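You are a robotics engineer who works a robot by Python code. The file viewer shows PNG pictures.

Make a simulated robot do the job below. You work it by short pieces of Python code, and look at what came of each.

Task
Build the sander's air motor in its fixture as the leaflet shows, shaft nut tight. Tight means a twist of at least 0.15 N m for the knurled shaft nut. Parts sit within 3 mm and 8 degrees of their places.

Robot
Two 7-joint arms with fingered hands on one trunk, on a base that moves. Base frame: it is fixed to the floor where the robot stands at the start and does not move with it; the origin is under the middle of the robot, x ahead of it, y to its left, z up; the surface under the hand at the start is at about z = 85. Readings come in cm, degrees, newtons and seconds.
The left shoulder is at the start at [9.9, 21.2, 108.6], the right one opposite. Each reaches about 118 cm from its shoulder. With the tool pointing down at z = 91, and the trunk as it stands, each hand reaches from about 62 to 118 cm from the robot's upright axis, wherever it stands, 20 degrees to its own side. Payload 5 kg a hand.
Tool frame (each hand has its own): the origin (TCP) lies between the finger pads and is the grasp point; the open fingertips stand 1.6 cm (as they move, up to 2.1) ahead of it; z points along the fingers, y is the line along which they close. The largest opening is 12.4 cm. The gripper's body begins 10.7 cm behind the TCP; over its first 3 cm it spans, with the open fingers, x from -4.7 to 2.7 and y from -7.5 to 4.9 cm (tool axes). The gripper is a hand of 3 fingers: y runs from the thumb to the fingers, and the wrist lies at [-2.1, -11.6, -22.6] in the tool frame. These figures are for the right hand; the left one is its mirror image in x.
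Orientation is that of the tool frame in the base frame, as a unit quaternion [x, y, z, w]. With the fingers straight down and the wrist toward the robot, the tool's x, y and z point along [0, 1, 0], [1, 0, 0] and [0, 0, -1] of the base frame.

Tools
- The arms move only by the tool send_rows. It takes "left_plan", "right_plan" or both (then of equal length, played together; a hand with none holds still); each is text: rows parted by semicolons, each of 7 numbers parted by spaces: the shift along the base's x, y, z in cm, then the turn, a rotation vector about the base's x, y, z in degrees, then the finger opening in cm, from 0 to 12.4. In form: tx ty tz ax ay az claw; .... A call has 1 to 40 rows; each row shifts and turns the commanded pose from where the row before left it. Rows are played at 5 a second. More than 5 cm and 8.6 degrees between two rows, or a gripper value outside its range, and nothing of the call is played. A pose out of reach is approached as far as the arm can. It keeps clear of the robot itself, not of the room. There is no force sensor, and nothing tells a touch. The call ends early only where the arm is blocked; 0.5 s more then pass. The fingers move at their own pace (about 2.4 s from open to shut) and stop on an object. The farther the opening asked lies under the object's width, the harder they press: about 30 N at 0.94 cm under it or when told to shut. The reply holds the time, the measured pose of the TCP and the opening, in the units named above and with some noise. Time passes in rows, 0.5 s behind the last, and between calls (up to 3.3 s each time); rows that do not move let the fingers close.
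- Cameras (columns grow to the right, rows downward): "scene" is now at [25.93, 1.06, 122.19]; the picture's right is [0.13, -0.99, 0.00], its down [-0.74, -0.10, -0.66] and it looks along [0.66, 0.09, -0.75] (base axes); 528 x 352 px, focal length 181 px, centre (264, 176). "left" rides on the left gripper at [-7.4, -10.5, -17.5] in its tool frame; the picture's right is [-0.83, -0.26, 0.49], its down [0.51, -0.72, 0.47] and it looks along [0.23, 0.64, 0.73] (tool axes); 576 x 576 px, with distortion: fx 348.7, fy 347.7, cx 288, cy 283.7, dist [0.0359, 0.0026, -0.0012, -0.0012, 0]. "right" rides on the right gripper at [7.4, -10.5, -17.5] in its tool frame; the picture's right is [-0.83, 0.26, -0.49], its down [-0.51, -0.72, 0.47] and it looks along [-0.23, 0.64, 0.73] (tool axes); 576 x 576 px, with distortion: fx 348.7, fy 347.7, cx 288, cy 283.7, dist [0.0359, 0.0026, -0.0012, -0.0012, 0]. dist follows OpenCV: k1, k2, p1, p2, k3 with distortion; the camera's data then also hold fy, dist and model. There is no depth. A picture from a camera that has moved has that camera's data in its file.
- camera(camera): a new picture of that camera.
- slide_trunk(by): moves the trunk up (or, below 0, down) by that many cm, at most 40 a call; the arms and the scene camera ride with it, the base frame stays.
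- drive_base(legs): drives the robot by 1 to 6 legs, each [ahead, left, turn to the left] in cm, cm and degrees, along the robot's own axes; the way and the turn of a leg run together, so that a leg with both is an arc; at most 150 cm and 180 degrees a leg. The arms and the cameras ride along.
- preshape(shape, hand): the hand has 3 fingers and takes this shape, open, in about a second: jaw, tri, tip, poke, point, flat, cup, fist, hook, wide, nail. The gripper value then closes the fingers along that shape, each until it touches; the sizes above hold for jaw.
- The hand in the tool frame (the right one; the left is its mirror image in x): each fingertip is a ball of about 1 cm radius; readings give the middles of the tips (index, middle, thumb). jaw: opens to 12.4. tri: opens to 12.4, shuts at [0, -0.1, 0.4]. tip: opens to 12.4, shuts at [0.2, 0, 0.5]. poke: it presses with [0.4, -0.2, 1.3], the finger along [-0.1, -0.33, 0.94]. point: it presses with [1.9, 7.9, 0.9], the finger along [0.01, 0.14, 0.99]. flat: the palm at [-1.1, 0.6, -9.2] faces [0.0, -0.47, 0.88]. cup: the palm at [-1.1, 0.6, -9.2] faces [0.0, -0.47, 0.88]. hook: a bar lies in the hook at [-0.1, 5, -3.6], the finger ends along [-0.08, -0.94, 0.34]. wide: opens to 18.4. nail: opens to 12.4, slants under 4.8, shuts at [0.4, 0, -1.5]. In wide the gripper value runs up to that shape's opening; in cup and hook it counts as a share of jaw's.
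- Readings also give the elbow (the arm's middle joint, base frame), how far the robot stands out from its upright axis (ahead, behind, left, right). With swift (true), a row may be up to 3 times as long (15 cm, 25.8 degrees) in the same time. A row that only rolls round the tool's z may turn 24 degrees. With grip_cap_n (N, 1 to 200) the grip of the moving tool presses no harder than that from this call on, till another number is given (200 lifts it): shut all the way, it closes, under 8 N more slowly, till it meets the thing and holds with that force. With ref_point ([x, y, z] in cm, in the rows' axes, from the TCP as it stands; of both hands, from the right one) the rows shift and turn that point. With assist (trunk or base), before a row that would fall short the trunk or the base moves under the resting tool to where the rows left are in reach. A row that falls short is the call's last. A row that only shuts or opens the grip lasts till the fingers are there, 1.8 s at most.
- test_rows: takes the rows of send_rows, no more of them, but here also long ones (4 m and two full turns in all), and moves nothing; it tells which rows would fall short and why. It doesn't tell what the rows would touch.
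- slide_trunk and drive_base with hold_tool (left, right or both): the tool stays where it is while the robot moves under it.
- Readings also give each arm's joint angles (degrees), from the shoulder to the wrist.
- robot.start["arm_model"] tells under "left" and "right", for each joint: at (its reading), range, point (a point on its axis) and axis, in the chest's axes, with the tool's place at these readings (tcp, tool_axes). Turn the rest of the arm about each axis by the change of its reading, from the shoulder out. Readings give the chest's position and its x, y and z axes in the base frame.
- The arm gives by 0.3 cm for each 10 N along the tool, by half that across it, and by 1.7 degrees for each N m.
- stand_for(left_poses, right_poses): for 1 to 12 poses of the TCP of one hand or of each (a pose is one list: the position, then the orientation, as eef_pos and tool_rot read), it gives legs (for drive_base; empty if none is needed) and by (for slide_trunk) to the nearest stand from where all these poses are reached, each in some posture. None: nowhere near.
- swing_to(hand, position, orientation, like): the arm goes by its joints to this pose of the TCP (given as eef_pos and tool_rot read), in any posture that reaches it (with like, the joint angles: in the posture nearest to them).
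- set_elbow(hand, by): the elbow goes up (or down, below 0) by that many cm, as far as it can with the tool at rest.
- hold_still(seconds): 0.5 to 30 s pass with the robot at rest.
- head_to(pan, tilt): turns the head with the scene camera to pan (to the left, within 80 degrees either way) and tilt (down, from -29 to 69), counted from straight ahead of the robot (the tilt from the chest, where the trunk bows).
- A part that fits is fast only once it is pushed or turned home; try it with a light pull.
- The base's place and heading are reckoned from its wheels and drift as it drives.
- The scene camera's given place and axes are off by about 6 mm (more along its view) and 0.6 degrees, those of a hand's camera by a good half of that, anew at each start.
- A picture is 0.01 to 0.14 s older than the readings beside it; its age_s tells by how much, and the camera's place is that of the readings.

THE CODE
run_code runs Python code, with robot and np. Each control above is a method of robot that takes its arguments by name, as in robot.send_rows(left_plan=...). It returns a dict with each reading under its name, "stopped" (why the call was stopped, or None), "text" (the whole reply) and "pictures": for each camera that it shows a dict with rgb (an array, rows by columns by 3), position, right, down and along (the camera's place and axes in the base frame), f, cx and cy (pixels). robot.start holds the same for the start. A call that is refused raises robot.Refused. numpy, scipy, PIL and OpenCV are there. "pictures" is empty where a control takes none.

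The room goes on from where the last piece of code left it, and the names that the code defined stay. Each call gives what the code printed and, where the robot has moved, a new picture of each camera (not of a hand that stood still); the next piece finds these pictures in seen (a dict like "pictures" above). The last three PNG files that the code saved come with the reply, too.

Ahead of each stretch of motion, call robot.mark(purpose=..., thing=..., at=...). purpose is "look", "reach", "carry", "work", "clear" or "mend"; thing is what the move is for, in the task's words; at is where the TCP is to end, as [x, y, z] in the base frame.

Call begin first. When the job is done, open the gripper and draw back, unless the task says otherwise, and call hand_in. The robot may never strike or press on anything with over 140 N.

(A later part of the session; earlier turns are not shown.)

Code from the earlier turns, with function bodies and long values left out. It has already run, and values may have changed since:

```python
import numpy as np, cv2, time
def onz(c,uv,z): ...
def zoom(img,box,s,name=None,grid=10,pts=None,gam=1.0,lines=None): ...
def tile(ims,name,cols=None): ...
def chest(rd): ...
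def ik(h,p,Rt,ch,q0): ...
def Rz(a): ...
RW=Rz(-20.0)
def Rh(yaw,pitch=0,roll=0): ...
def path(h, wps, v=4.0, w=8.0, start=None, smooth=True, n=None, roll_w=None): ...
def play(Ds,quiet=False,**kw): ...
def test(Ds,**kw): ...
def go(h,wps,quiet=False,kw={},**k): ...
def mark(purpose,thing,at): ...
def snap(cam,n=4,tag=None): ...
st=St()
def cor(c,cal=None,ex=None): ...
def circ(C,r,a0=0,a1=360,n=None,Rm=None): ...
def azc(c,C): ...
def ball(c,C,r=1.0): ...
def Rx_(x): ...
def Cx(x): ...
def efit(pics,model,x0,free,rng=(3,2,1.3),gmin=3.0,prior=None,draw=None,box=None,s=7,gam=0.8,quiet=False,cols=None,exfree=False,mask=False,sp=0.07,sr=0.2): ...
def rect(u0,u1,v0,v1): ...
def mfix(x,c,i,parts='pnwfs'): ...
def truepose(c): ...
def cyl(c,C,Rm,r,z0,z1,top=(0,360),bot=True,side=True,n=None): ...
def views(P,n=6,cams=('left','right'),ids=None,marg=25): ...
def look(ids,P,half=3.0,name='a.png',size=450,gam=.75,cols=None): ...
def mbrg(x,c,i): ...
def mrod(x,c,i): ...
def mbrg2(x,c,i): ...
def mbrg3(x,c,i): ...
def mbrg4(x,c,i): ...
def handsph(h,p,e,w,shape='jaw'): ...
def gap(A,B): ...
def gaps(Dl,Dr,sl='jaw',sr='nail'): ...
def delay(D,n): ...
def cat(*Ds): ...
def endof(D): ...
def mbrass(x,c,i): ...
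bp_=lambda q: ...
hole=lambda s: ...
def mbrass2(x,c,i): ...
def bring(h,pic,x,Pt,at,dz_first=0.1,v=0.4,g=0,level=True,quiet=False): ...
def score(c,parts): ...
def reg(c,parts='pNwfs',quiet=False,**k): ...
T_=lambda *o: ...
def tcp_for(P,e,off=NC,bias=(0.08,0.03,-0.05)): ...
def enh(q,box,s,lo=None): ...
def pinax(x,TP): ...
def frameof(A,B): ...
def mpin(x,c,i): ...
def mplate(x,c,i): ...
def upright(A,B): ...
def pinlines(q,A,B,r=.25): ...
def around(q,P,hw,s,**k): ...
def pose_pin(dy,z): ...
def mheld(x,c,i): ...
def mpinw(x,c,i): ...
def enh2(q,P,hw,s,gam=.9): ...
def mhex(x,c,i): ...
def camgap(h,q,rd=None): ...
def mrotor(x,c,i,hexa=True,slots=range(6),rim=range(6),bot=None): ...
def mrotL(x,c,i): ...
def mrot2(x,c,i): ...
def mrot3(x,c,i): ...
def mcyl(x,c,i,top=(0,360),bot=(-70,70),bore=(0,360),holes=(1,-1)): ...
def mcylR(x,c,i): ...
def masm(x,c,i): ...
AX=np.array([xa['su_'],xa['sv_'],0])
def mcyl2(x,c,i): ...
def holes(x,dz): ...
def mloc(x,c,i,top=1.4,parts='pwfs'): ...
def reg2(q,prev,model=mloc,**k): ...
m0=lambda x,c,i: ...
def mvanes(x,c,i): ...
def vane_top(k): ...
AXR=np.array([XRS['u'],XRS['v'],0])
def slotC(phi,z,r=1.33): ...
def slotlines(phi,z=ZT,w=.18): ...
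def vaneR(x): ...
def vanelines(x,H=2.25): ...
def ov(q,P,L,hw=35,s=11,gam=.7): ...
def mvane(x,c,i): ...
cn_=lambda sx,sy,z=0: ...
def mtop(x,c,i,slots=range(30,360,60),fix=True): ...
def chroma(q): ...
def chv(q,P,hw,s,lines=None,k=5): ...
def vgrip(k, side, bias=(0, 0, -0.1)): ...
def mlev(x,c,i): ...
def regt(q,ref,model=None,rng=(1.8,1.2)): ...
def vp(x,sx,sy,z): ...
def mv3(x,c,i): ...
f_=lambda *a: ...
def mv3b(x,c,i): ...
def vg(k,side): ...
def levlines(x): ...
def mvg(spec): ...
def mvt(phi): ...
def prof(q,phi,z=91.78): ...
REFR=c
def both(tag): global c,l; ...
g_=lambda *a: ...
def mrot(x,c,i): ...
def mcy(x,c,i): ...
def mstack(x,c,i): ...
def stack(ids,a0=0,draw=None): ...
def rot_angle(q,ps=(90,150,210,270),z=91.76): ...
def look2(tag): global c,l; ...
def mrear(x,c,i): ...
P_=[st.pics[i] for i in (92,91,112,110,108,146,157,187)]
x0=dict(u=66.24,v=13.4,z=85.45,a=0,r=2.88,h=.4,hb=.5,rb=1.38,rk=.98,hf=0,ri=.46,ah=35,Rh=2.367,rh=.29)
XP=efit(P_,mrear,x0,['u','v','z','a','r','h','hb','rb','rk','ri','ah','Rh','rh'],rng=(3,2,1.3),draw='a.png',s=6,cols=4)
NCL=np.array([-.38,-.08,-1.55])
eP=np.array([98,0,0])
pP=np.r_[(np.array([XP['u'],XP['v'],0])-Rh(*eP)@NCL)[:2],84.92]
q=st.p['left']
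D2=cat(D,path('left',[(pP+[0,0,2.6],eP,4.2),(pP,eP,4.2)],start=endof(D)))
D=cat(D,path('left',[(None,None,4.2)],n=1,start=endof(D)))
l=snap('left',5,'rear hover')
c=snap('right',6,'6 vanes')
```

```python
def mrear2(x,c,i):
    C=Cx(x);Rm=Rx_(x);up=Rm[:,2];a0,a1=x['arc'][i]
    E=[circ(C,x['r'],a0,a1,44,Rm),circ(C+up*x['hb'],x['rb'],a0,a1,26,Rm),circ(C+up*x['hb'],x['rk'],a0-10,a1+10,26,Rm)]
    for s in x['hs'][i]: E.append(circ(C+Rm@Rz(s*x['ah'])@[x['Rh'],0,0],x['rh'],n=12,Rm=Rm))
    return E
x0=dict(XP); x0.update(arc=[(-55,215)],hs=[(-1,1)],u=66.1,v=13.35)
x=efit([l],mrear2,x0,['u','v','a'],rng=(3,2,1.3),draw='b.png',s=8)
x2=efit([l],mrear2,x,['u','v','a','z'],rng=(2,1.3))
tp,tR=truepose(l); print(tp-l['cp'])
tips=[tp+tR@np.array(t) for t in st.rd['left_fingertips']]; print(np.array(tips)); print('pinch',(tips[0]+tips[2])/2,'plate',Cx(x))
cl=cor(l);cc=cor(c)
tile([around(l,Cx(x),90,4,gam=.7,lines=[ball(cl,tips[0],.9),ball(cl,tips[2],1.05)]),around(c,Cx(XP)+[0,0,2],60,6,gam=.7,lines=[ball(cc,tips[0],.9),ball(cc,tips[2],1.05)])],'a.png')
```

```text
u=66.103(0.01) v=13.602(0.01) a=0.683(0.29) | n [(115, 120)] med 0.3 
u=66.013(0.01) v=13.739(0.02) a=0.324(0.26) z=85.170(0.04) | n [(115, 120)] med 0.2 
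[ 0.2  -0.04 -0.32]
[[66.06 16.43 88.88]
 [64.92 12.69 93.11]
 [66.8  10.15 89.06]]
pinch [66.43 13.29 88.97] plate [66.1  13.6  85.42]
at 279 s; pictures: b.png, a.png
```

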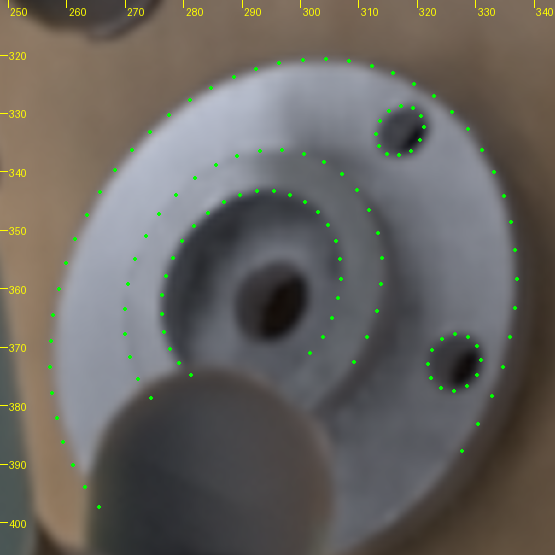

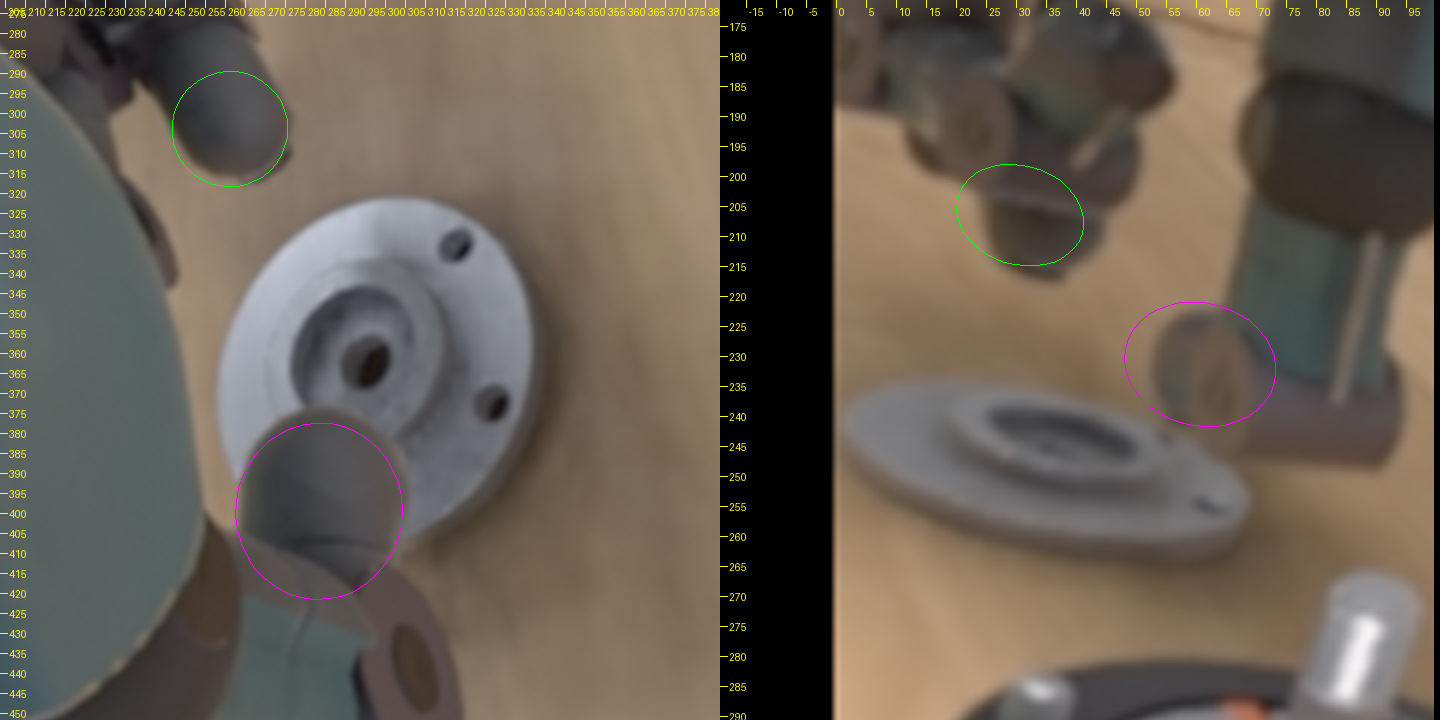

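```python
p=st.p['left']+[-.35,.32,0]
D=path('left',[(p+[0,0,-.9],None,4.2),(np.r_[p[:2],85.08],None,4.2)],v=.6,smooth=False)
play({'left':D})
l=snap('left',5,'rear at'); c=snap('right',6,'rear at'); regt(c,st.pics[195],mcy)
x0=dict(x); x0.update(arc=[(-45,60)],u=66.15,v=13.5)
tp,tR=truepose(l); print(tp-l['cp'])
tips=[tp+tR@np.array(t) for t in st.rd['left_fingertips']]; print('pinch',(tips[0]+tips[2])/2)
cl=cor(l);cc=cor(c)
tile([around(l,Cx(x),70,5,gam=.7),around(c,Cx(XP)+[0,0,1],50,7,gam=.7)],'a.png')
```

```text
t 280.3 chest [-5.94, -15.45, 110.33]
left cmd [65.56 13.66 85.08] [98.  0.  0.] g4.20 | dp [ 0.33 -0.03  0.01] dr [0.13 0.1  0.13] w 4.38 q [141.2, 29.8, -117.1, 80.6, 85.1, -103.9, 143.8] tips [[-0.39, 3.1, -1.48], [1.27, -0.45, -5.71], [-0.24, -3.22, -1.66]]
197 right true-cmd [-0.1  -0.21 -0.05] [-0.6   0.44 -0.03] trk med 0.14
[ 0.22 -0.04 -0.15]
pinch [66.11 13.6  86.5 ]
at 280 s; pictures: scene, left, a.png
```

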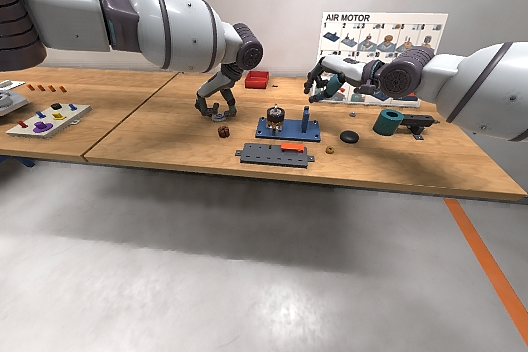

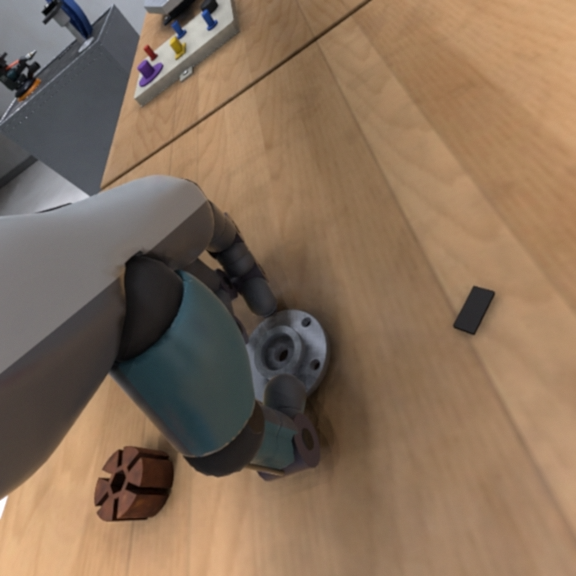

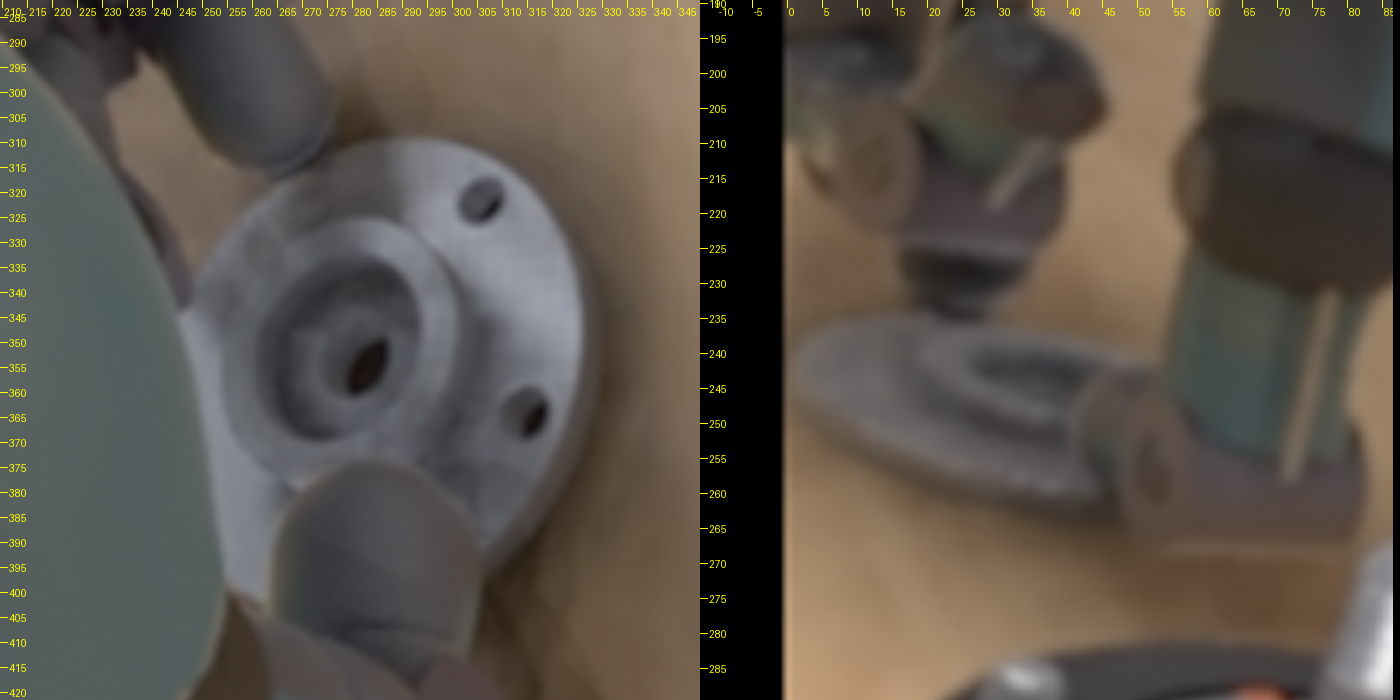

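```python
x0=dict(x); x0.update(arc=[(-50,100)],u=66.15,v=13.5)
x=efit([l],mrear2,x0,['u','v','a'],rng=(3,2,1.3),draw='b.png',s=8)
x2=efit([l],mrear2,x,['u','v','a','z'],rng=(2,1.3))
for z in (85.3,85.45,85.6,85.8): print(z,'L',onz(cl,(268,316.5),z)-Cx(x),'R',onz(cc,(24.5,235.3),z)-Cx(XP))
tile([enh2(l,Cx(x)+[0,2.6,0],22,16),enh2(c,Cx(XP)+[-.3,2.6,0],18,19)],'a.png')
```

```text
u=66.067(0.00) v=13.521(0.01) a=1.435(0.28) | n [(120, 120)] med 0.26 
u=65.932(0.02) v=13.764(0.03) a=0.188(0.25) z=85.021(0.05) | n [(120, 120)] med 0.2 
85.3 L [-0.56  2.92 -0.12] R [-0.02  3.52 -0.12]
85.45 L [-0.48  2.81  0.03] R [-0.14  3.17  0.03]
85.6 L [-0.4   2.7   0.18] R [-0.26  2.82  0.18]
85.8 L [-0.3   2.56  0.38] R [-0.42  2.36  0.38]
at 280 s; pictures: b.png, a.png
```

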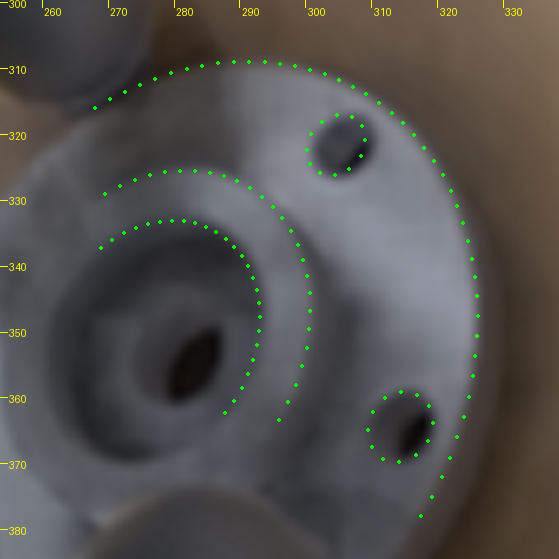

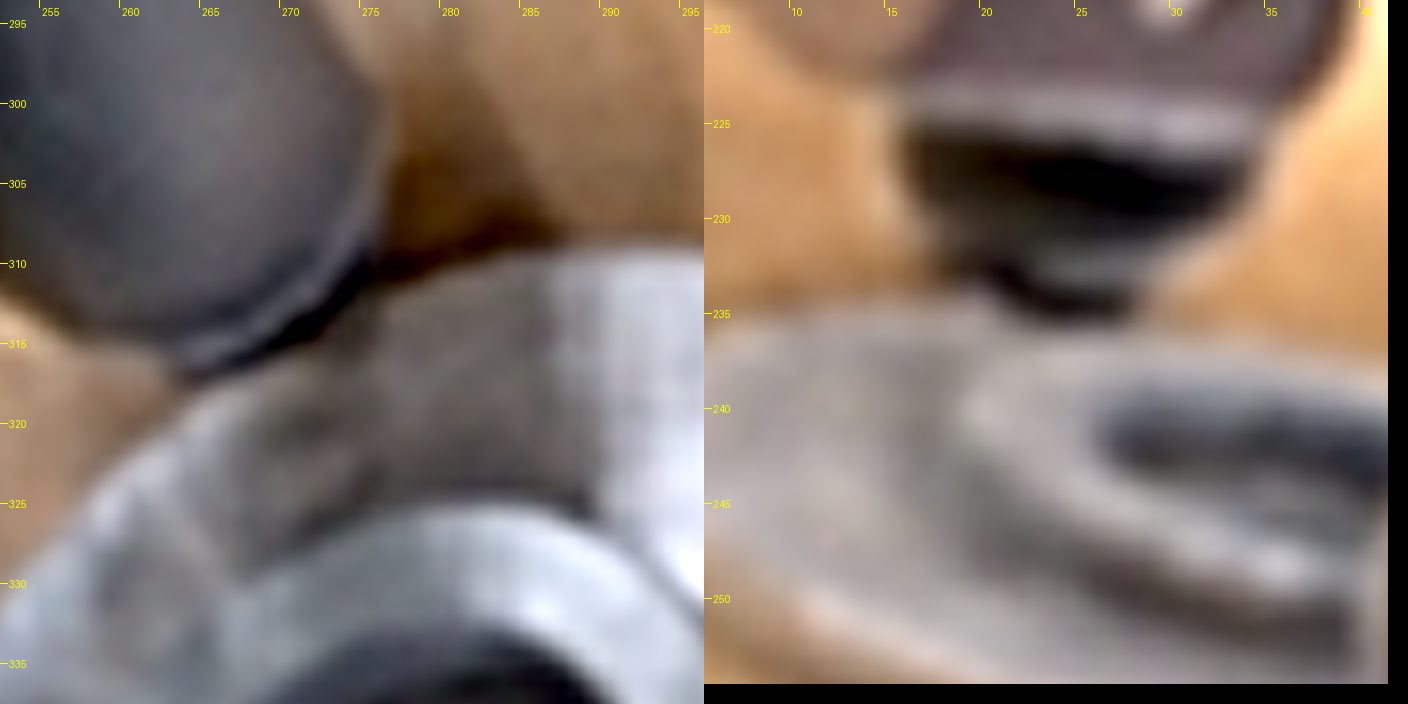

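```python
p=st.p['left']+[-.1,.05,-.27]
D=path('left',[(p,None,4.2)],n=1); D=cat(D,path('left',[(None,None,4.2)],n=1,start=endof(D)),path('left',[(None,None,0)],n=1,start=endof(D)))
play({'left':D},grip_cap_n=8)
l=snap('left',5,'rear grip'); c=snap('right',6,'rear grip'); regt(c,st.pics[195],mcy)
tp,tR=truepose(l); print(tp-l['cp'])
tile([around(l,Cx(x),70,5,gam=.7),around(c,Cx(XP)+[0,0,1],50,7,gam=.7)],'a.png')
```

```text
t 281.3 chest [-5.94, -15.49, 110.33]
left cmd [65.46 13.71 84.81] [98.  0.  0.] g0.00 | dp [ 0.23 -0.25  0.12] dr [-0.26 -0.32  0.02] w 4.19 q [141.1, 30.1, -117.0, 80.9, 85.1, -103.6, 143.9] tips [[-0.36, 3.06, -1.41], [1.27, -0.45, -5.71], [-0.18, -2.86, -1.68]]
199 right true-cmd [-0.11 -0.24 -0.06] [-0.56  0.38 -0.04] trk med 0.18
[ 0.21 -0.14  0.11]
at 281 s; pictures: scene, a.png
```

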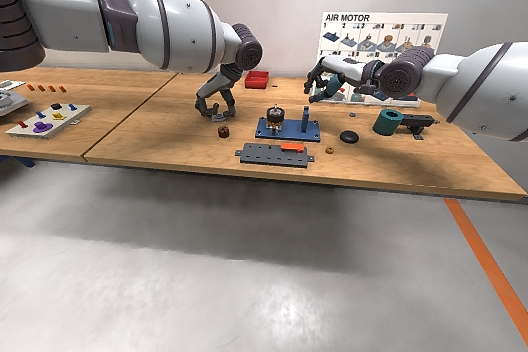

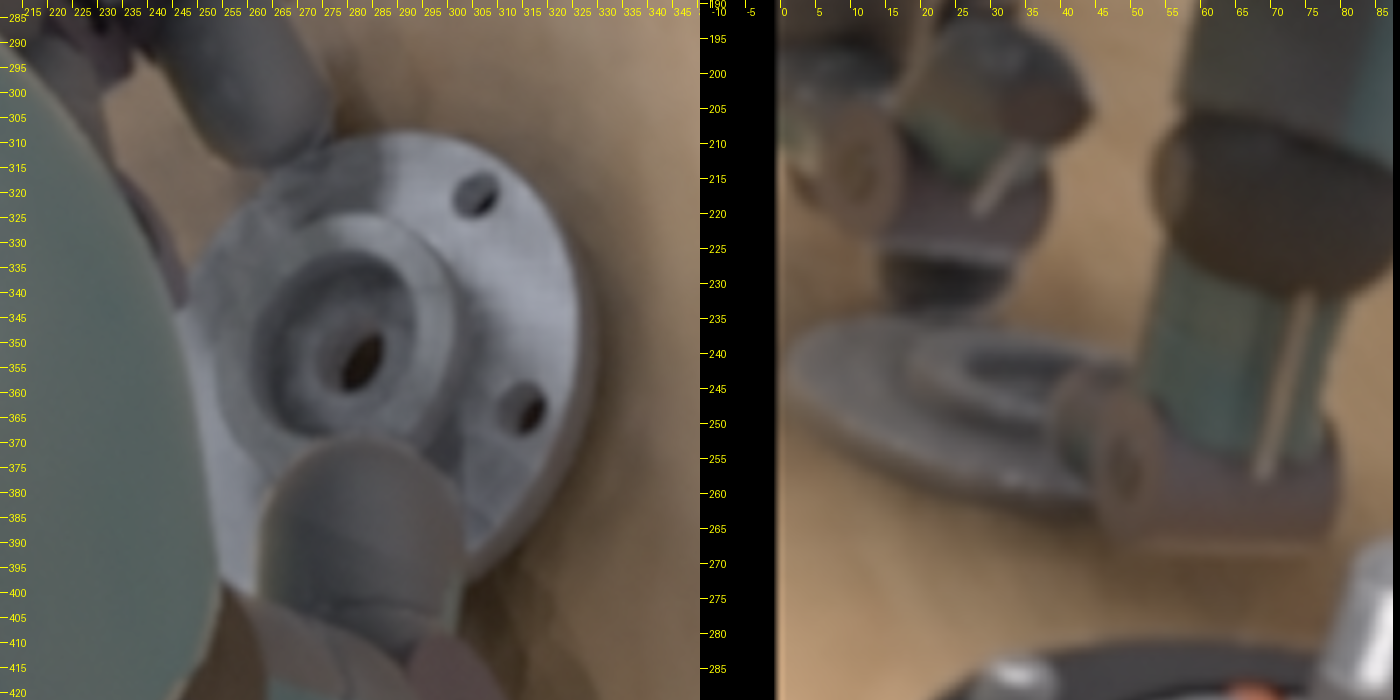

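```python
r=robot.camera(camera='left'); print(r['text'][:900])
l=snap('left',5,'rear grip b'); c=snap('right',6,'rear grip b'); regt(c,st.pics[195],mcy)
tile([around(l,Cx(x),70,5,gam=.7),around(c,Cx(XP)+[0,0,1],50,7,gam=.7),enh2(l,Cx(x)+[0,2.6,0],22,16),enh2(c,Cx(XP)+[-.3,2.6,0],18,19)],'a.png',2)
```

```text
taken
201 right true-cmd [-0.09 -0.2  -0.08] [-0.48  0.32 -0.07] trk med 0.20
at 281 s; pictures: a.png
```

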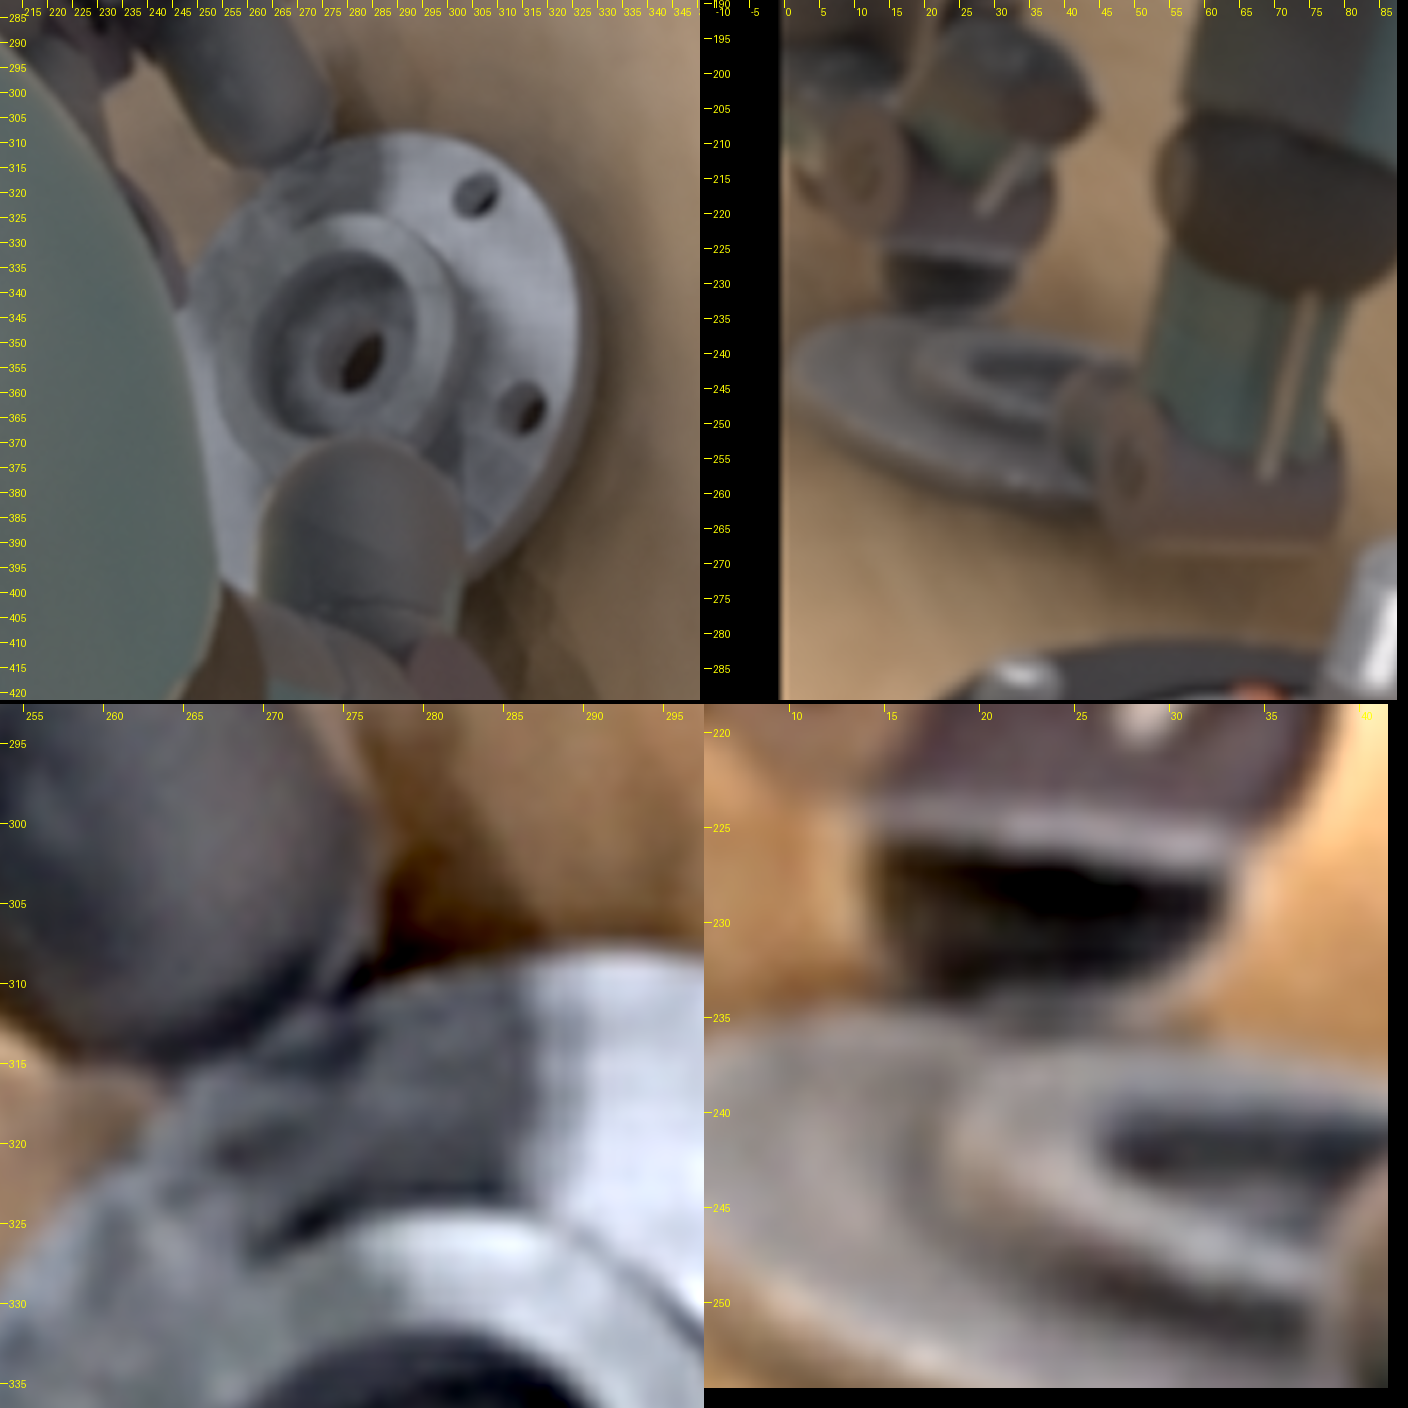

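```python
p=st.p['left'].copy(); mark('mend','rear plate',np.r_[p[:2],85.2])
D=path('left',[(np.r_[p[:2],85.2],None,4.1)],n=1)
D=cat(D,path('left',[(np.r_[p[:2],85.55],None,4.1)],n=1,start=endof(D)))
D=cat(D,path('left',[(None,None,3.3)],n=1,start=endof(D)))
D=cat(D,path('left',[(np.r_[p[:2],85.17],None,3.3)],n=2,smooth=False,start=endof(D)))
play({'left':D})
l=snap('left',5,'rear at2'); c=snap('right',6,'rear at2'); regt(c,st.pics[195],mcy)
tp,tR=truepose(l); print(tp-l['cp'])
tile([around(l,Cx(x),70,5,gam=.7),around(c,Cx(XP)+[0,0,1],50,7,gam=.7)],'a.png')
```

```text
t 283.6 chest [-5.92, -15.44, 110.33]
left cmd [65.46 13.71 85.17] [98.  0.  0.] g3.30 | dp [ 0.08 -0.24 -0.09] dr [0.13 0.1  0.02] w 3.31 q [141.1, 30.1, -116.8, 81.0, 85.0, -104.1, 144.0] tips [[-0.39, 2.57, -1.53], [1.27, -0.45, -5.71], [-0.31, -2.74, -1.69]]
203 right true-cmd [-0.08 -0.2  -0.07] [-0.56  0.43 -0.06] trk med 0.10
[ 0.16 -0.03 -0.11]
at 284 s; pictures: scene, left, a.png
```

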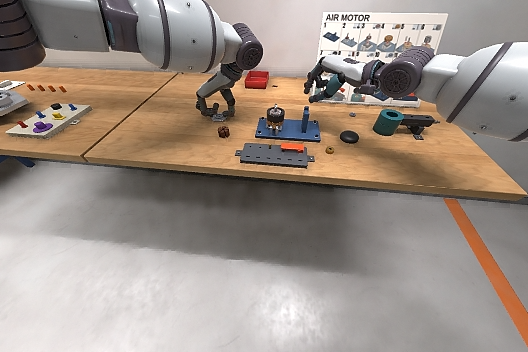

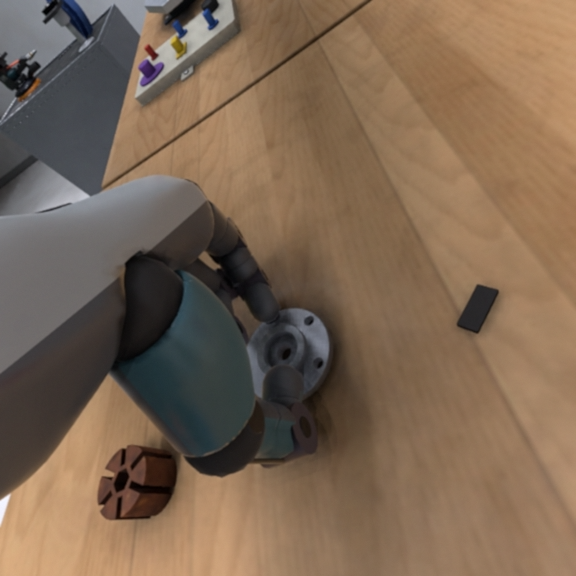

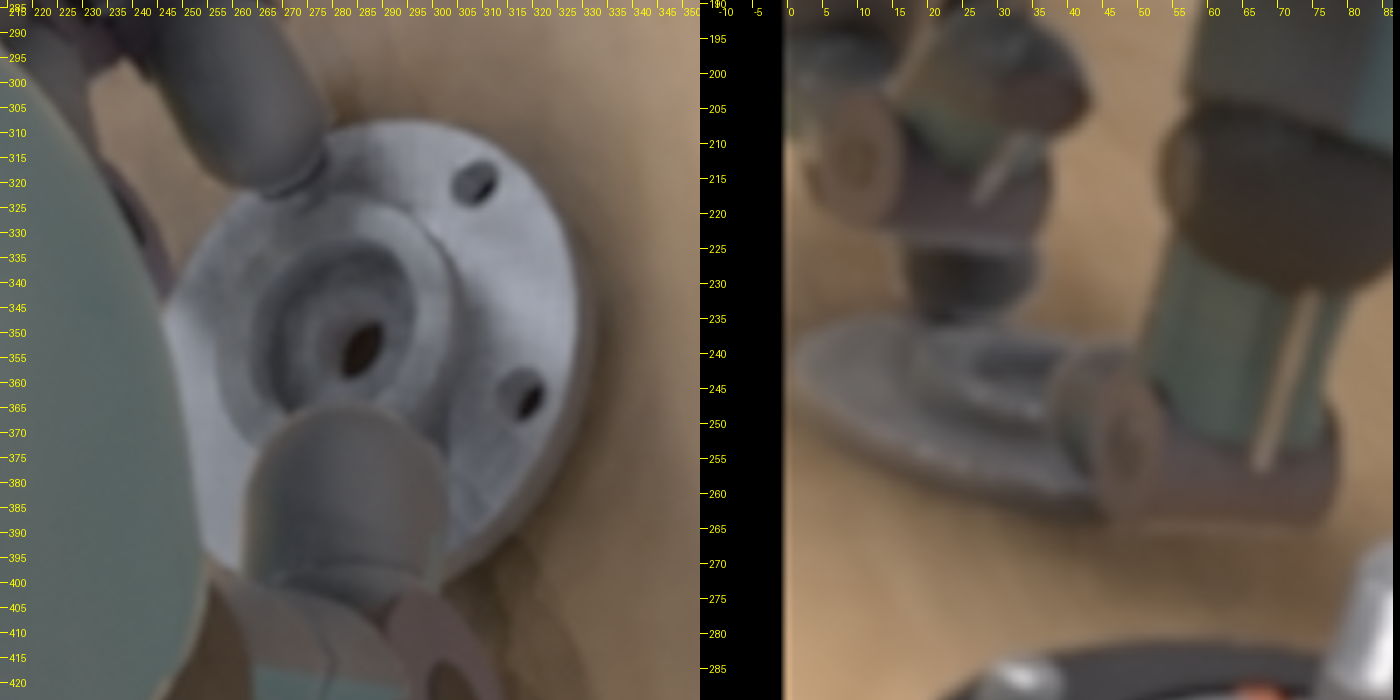

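```python
x0=dict(x); x0.update(arc=[(-50,70)],u=66.05,v=13.6)
x=efit([l],mrear2,x0,['u','v','a'],rng=(3,2,1.3))
pt=tR.T@(Cx(x)-tp); print('plate in tool',pt)
dx=np.clip(pt[0]-(-.36),-.3,.3); dy=np.clip(pt[1]-(-.08),-.2,.2); d=Rh(*eP)@[dx,dy,0]; print(d)
p=st.p['left']+d+[0,0,-.12]
D=path('left',[(p,None,3.3)],n=1); D=cat(D,path('left',[(None,None,0)],n=1,start=endof(D)))
play({'left':D},grip_cap_n=8)
l=snap('left',5,'rear grip2'); c=snap('right',6,'rear grip2'); regt(c,st.pics[195],mcy)
tp,tR=truepose(l); print(tp-l['cp'])
tile([around(l,Cx(x),70,5,gam=.7),around(c,Cx(XP)+[0,0,1],50,7,gam=.7)],'a.png')
```

```text
u=66.042(0.00) v=13.671(0.01) a=1.522(0.33) | n [(120, 120)] med 0.22 
plate in tool [-0.42 -0.07 -0.36]
[0.06 0.02 0.  ]
t 284.5 chest [-5.94, -15.43, 110.33]
left cmd [65.52 13.73 85.05] [98.  0.  0.] g0.00 | dp [ 0.22 -0.16  0.02] dr [ 0.11 -0.01  0.02] w 2.58 q [141.0, 30.1, -116.8, 80.9, 84.9, -104.1, 144.0] tips [[-0.5, 1.92, -1.53], [1.27, -0.45, -5.71], [-0.3, -2.68, -1.53]]
205 right true-cmd [-0.08 -0.16 -0.09] [-0.47  0.36 -0.07] trk med 0.21
[ 0.22 -0.    0.04]
at 285 s; pictures: scene, left, a.png
```

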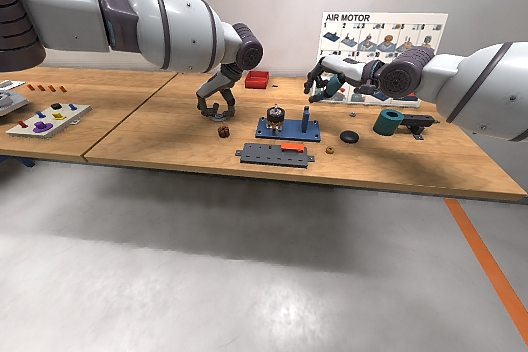

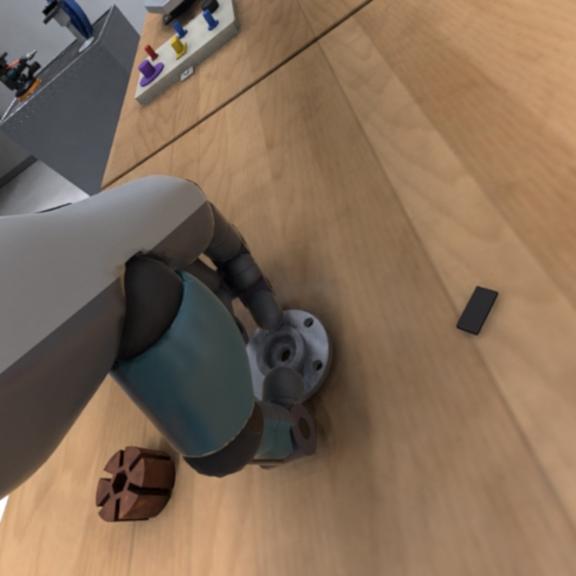

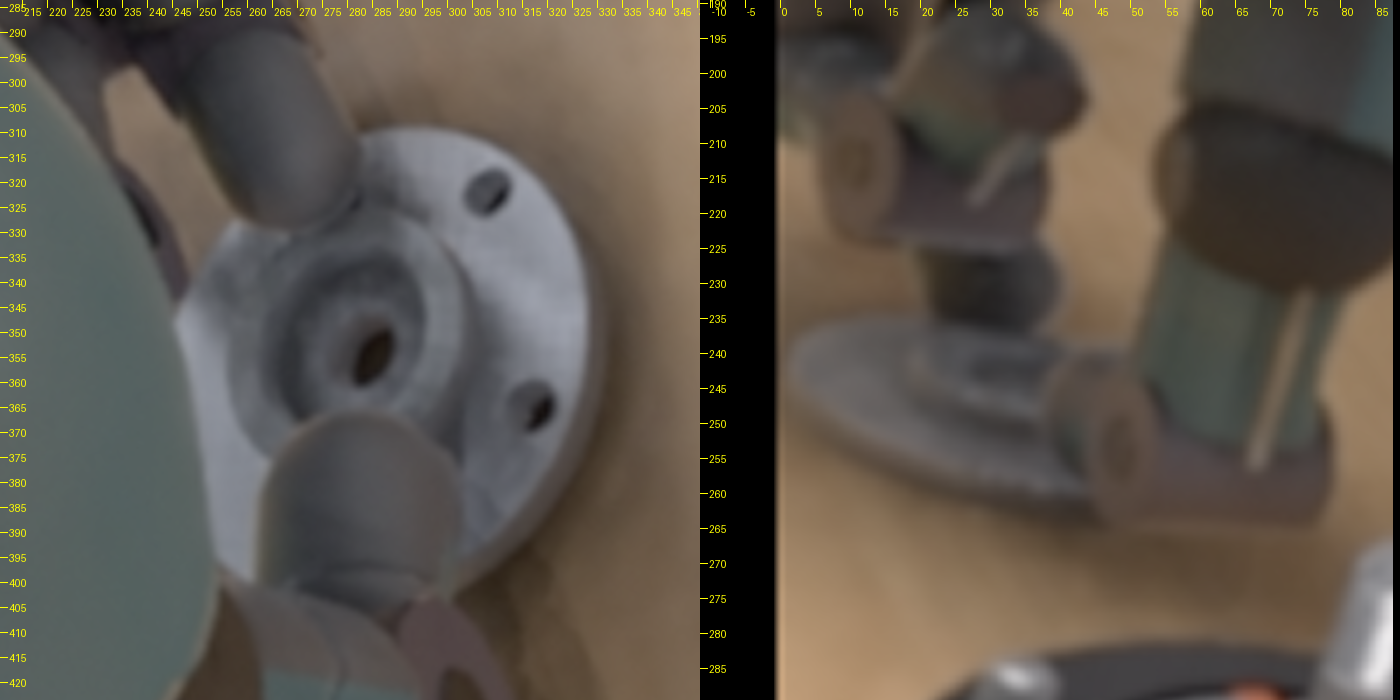

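```python
mark('carry','rear plate',AX+[0,0,92])
go('left',[(st.p['left']+[0,0,1.4],None,0)],n=3,smooth=False)
l=snap('left',5,'rear lifted'); c=snap('right',6,'rear lifted'); regt(c,st.pics[195],mcy)
tp,tR=truepose(l); print(tp-l['cp'])
tile([zoom(l,(215,285,355,425),5,gam=.7),around(c,Cx(XP)+[0,0,1],50,7,gam=.7)],'a.png')
```

```text
t 285.7 chest [-5.89, -15.43, 110.31]
left cmd [65.52 13.73 86.45] [98.  0.  0.] g0.00 | dp [ 0.39 -0.19 -0.21] dr [-0.09  0.24  0.02] w 2.2 q [142.8, 29.7, -118.2, 80.8, 86.5, -103.8, 143.4] tips [[-0.47, 2.02, -1.44], [1.33, -0.43, -6.8], [-0.38, -2.53, -1.61]]
207 right true-cmd [-0.03 -0.19 -0.11] [-0.5   0.38 -0.06] trk med 0.17
[ 0.19 -0.09 -0.11]
at 286 s; pictures: scene, left, a.png
```

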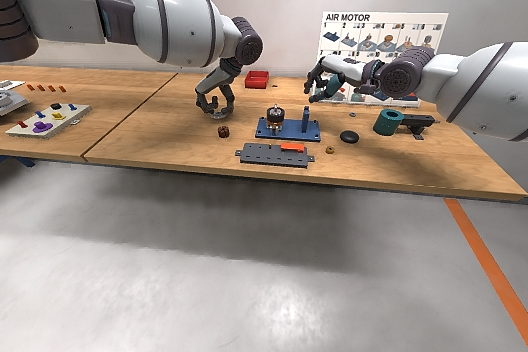

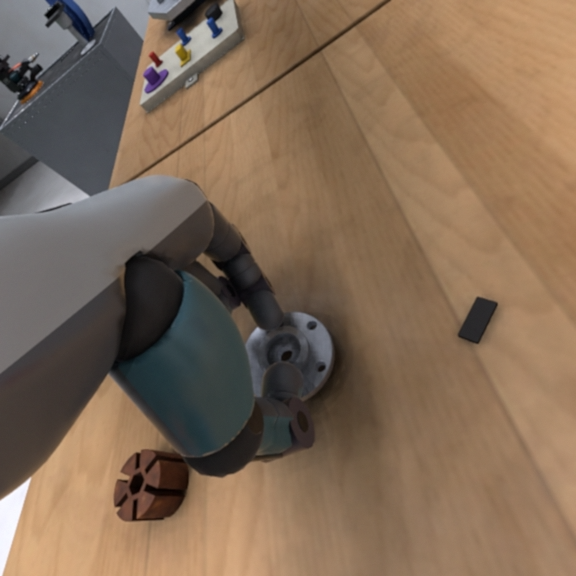

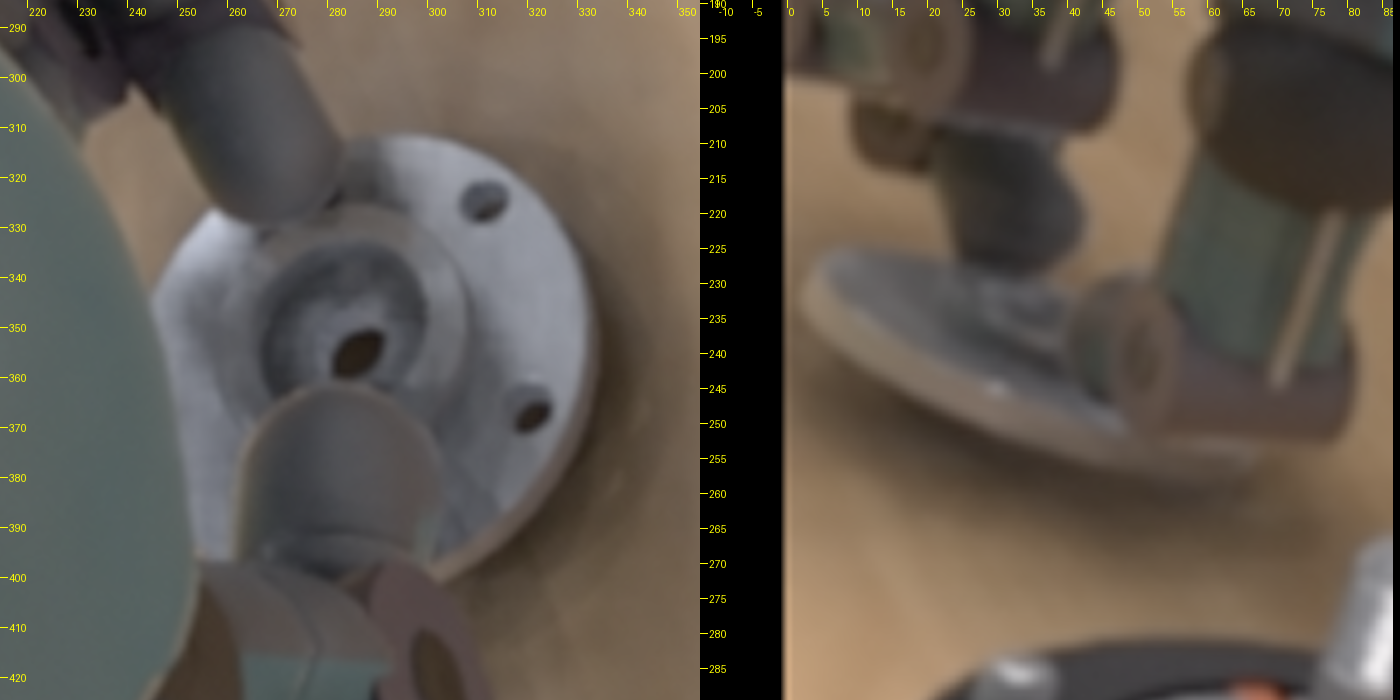

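```python
def mrear3(x,c,i):
    if c['cam']=='left': return mrear2(dict(x,arc=[x['arcL']]*2,hs=[(-1,1)]*2),c,0)+[circ(Cx(x),x['r'],*x['arcL2'],10,Rx_(x))]
    C=Cx(x);Rm=Rx_(x);up=Rm[:,2]
    return [circ(C,x['r'],*x['arcR'],30,Rm),circ(C-up*x['h'],x['r'],*x['arcRb'],24,Rm)]
best=None
for ru,rv in ((0,10),(-5,12),(5,12),(-8,8)):
    x0=dict(x); x0.update(u=66.15,v=13.6,z=86.2,ru=ru,rv=rv,arcL=(-55,65),arcL2=(130,170),arcR=(110,250),arcRb=(175,320))
    y=efit([l],mrear3,x0,['u','v','z','a','ru','rv'],rng=(4,3,2,1.3),prior=dict(z=.2))
print(tp)
y2=dict(y); y2.update(u=y['u']+.2,v=y['v']-.3)
y2=efit([c],mrear3,y2,['u','z','ru','rv'],rng=(4,3,2,1.3),draw='b.png',s=9)
y=efit([l],mrear3,y,['u','v','z','a','ru','rv'],rng=(2,1.3),prior=dict(z=.2),draw='a.png',s=9)
```

```text
u=65.884(0.02) v=13.960(0.04) z=85.972(0.06) a=-0.080(0.30) ru=-0.341(0.48) rv=11.488(0.32) | n [(124, 130)] med 0.14 
u=65.884(0.02) v=13.960(0.04) z=85.972(0.06) a=-0.080(0.30) ru=-0.341(0.48) rv=11.488(0.32) | n [(124, 130)] med 0.14 
u=65.948(0.04) v=13.843(0.06) z=85.923(0.10) a=2.399(0.36) ru=4.831(0.91) rv=13.558(0.50) | n [(105, 130)] med 0.28 
u=65.884(0.02) v=13.960(0.04) z=85.972(0.06) a=-0.080(0.30) ru=-0.340(0.48) rv=11.488(0.32) | n [(124, 130)] med 0.14 
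[65.71 13.64 86.34]
u=66.268(0.04) z=86.211(0.03) ru=4.790(0.58) rv=6.505(1.07) | n [(32, 54)] med 0.17 
u=65.879(0.02) v=13.968(0.04) z=85.958(0.06) a=-0.109(0.30) ru=-0.260(0.48) rv=11.510(0.32) | n [(124, 130)] med 0.14
at 286 s; pictures: b.png, a.png
```

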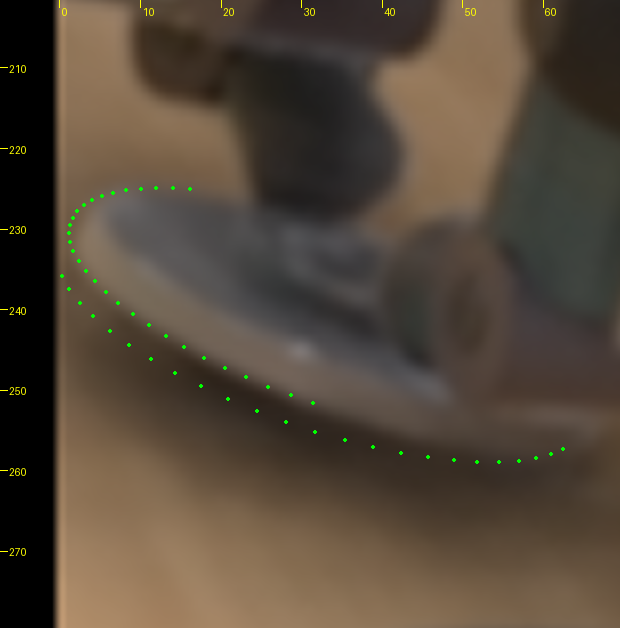

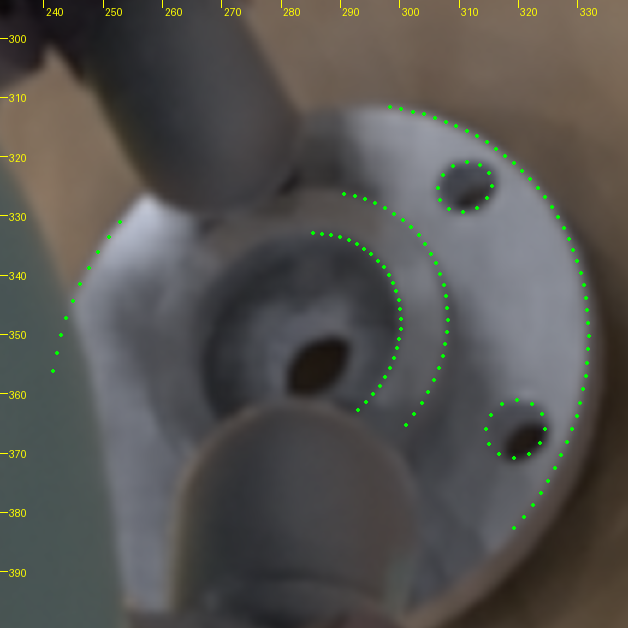

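```python
def platelines(x,n=48):
    C=Cx(x);Rm=Rx_(x);t=np.linspace(0,2*np.pi,n);ring=lambda r,z:C+np.stack([r*np.cos(t),r*np.sin(t),z+0*t],1)@Rm.T
    return [ring(x['r'],0),ring(x['r'],-x['h']),ring(x['rb'],x['hb'])]
yy=dict(XP); yy.update(u=66.35,v=13.3,z=86.2,ru=0,rv=11.5,h=.42,arcR=(110,275),arcRb=(170,330))
y3=efit([c],mrear3,yy,['u','z','ru','rv'],rng=(2,1.3),gmin=2)
c0=st.pics[205]
tile([ov(c0,Cx(XP)+[0,0,.8],platelines(dict(XP,ru=0,rv=0,h=.42)),42,9,.55),ov(c,Cx(XP)+[0,0,.8],platelines(y3),42,9,.55),enh2(c0,Cx(XP)+[0,0,.8],42,9),enh2(c,Cx(XP)+[0,0,.8],42,9)],'a.png',2)
```

```text
u=66.287(0.02) z=86.445(0.02) ru=0.212(0.36) rv=10.797(0.53) | n [(45, 54)] med 0.15 
Traceback (most recent call last):
  File "code192", line 7, in <module>
    tile([ov(c0,Cx(XP)+[0,0,.8],platelines(dict(XP,ru=0,rv=0,h=.42)),42,9,.55),ov(c,Cx(XP)+[0,0,.8],platelines(y3),42,9,.55),enh2(c0,Cx(XP)+[0,0,.8],42,9),enh2(c,Cx(XP)+[0,0,.8],42,9)],'a.png',2)
                                                                                                                             ~~~~^^^^^^^^^^^^^^^^^^^^^^^^^
  File "code84", line 4, in enh2
    uv=proj(cor(q),P)[0];box=[int(v) for v in (uv[0]-hw,uv[1]-hw,uv[0]+hw,uv[1]+hw)];return enh(q,box,s)
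                                                                                            ~~~^^^^^^^^^
  File "code64", line 5, in enh
    x0,y0,x1,y1=box; sub=a[y0:y1,x0:x1]; lo_,hi=np.percentile(sub,1),np.percentile(sub,99.5)
                                                ~~~~~~~~~~~~~^^^^^^^
IndexError: index -1 is out of bounds for axis 0 with size 0
at 286 s; pictures: none, as the robot has not moved
```

```python
tile([ov(c0,Cx(XP)+[0,0,.8],platelines(dict(XP,ru=0,rv=0,h=.42)),42,9,.55),ov(c,Cx(XP)+[0,0,.8],platelines(y3),42,9,.55),enh(c0,[0,198,84,282],9),enh(c,[0,198,84,282],9)],'a.png',2)
```

```text
at 286 s; pictures: a.png
```

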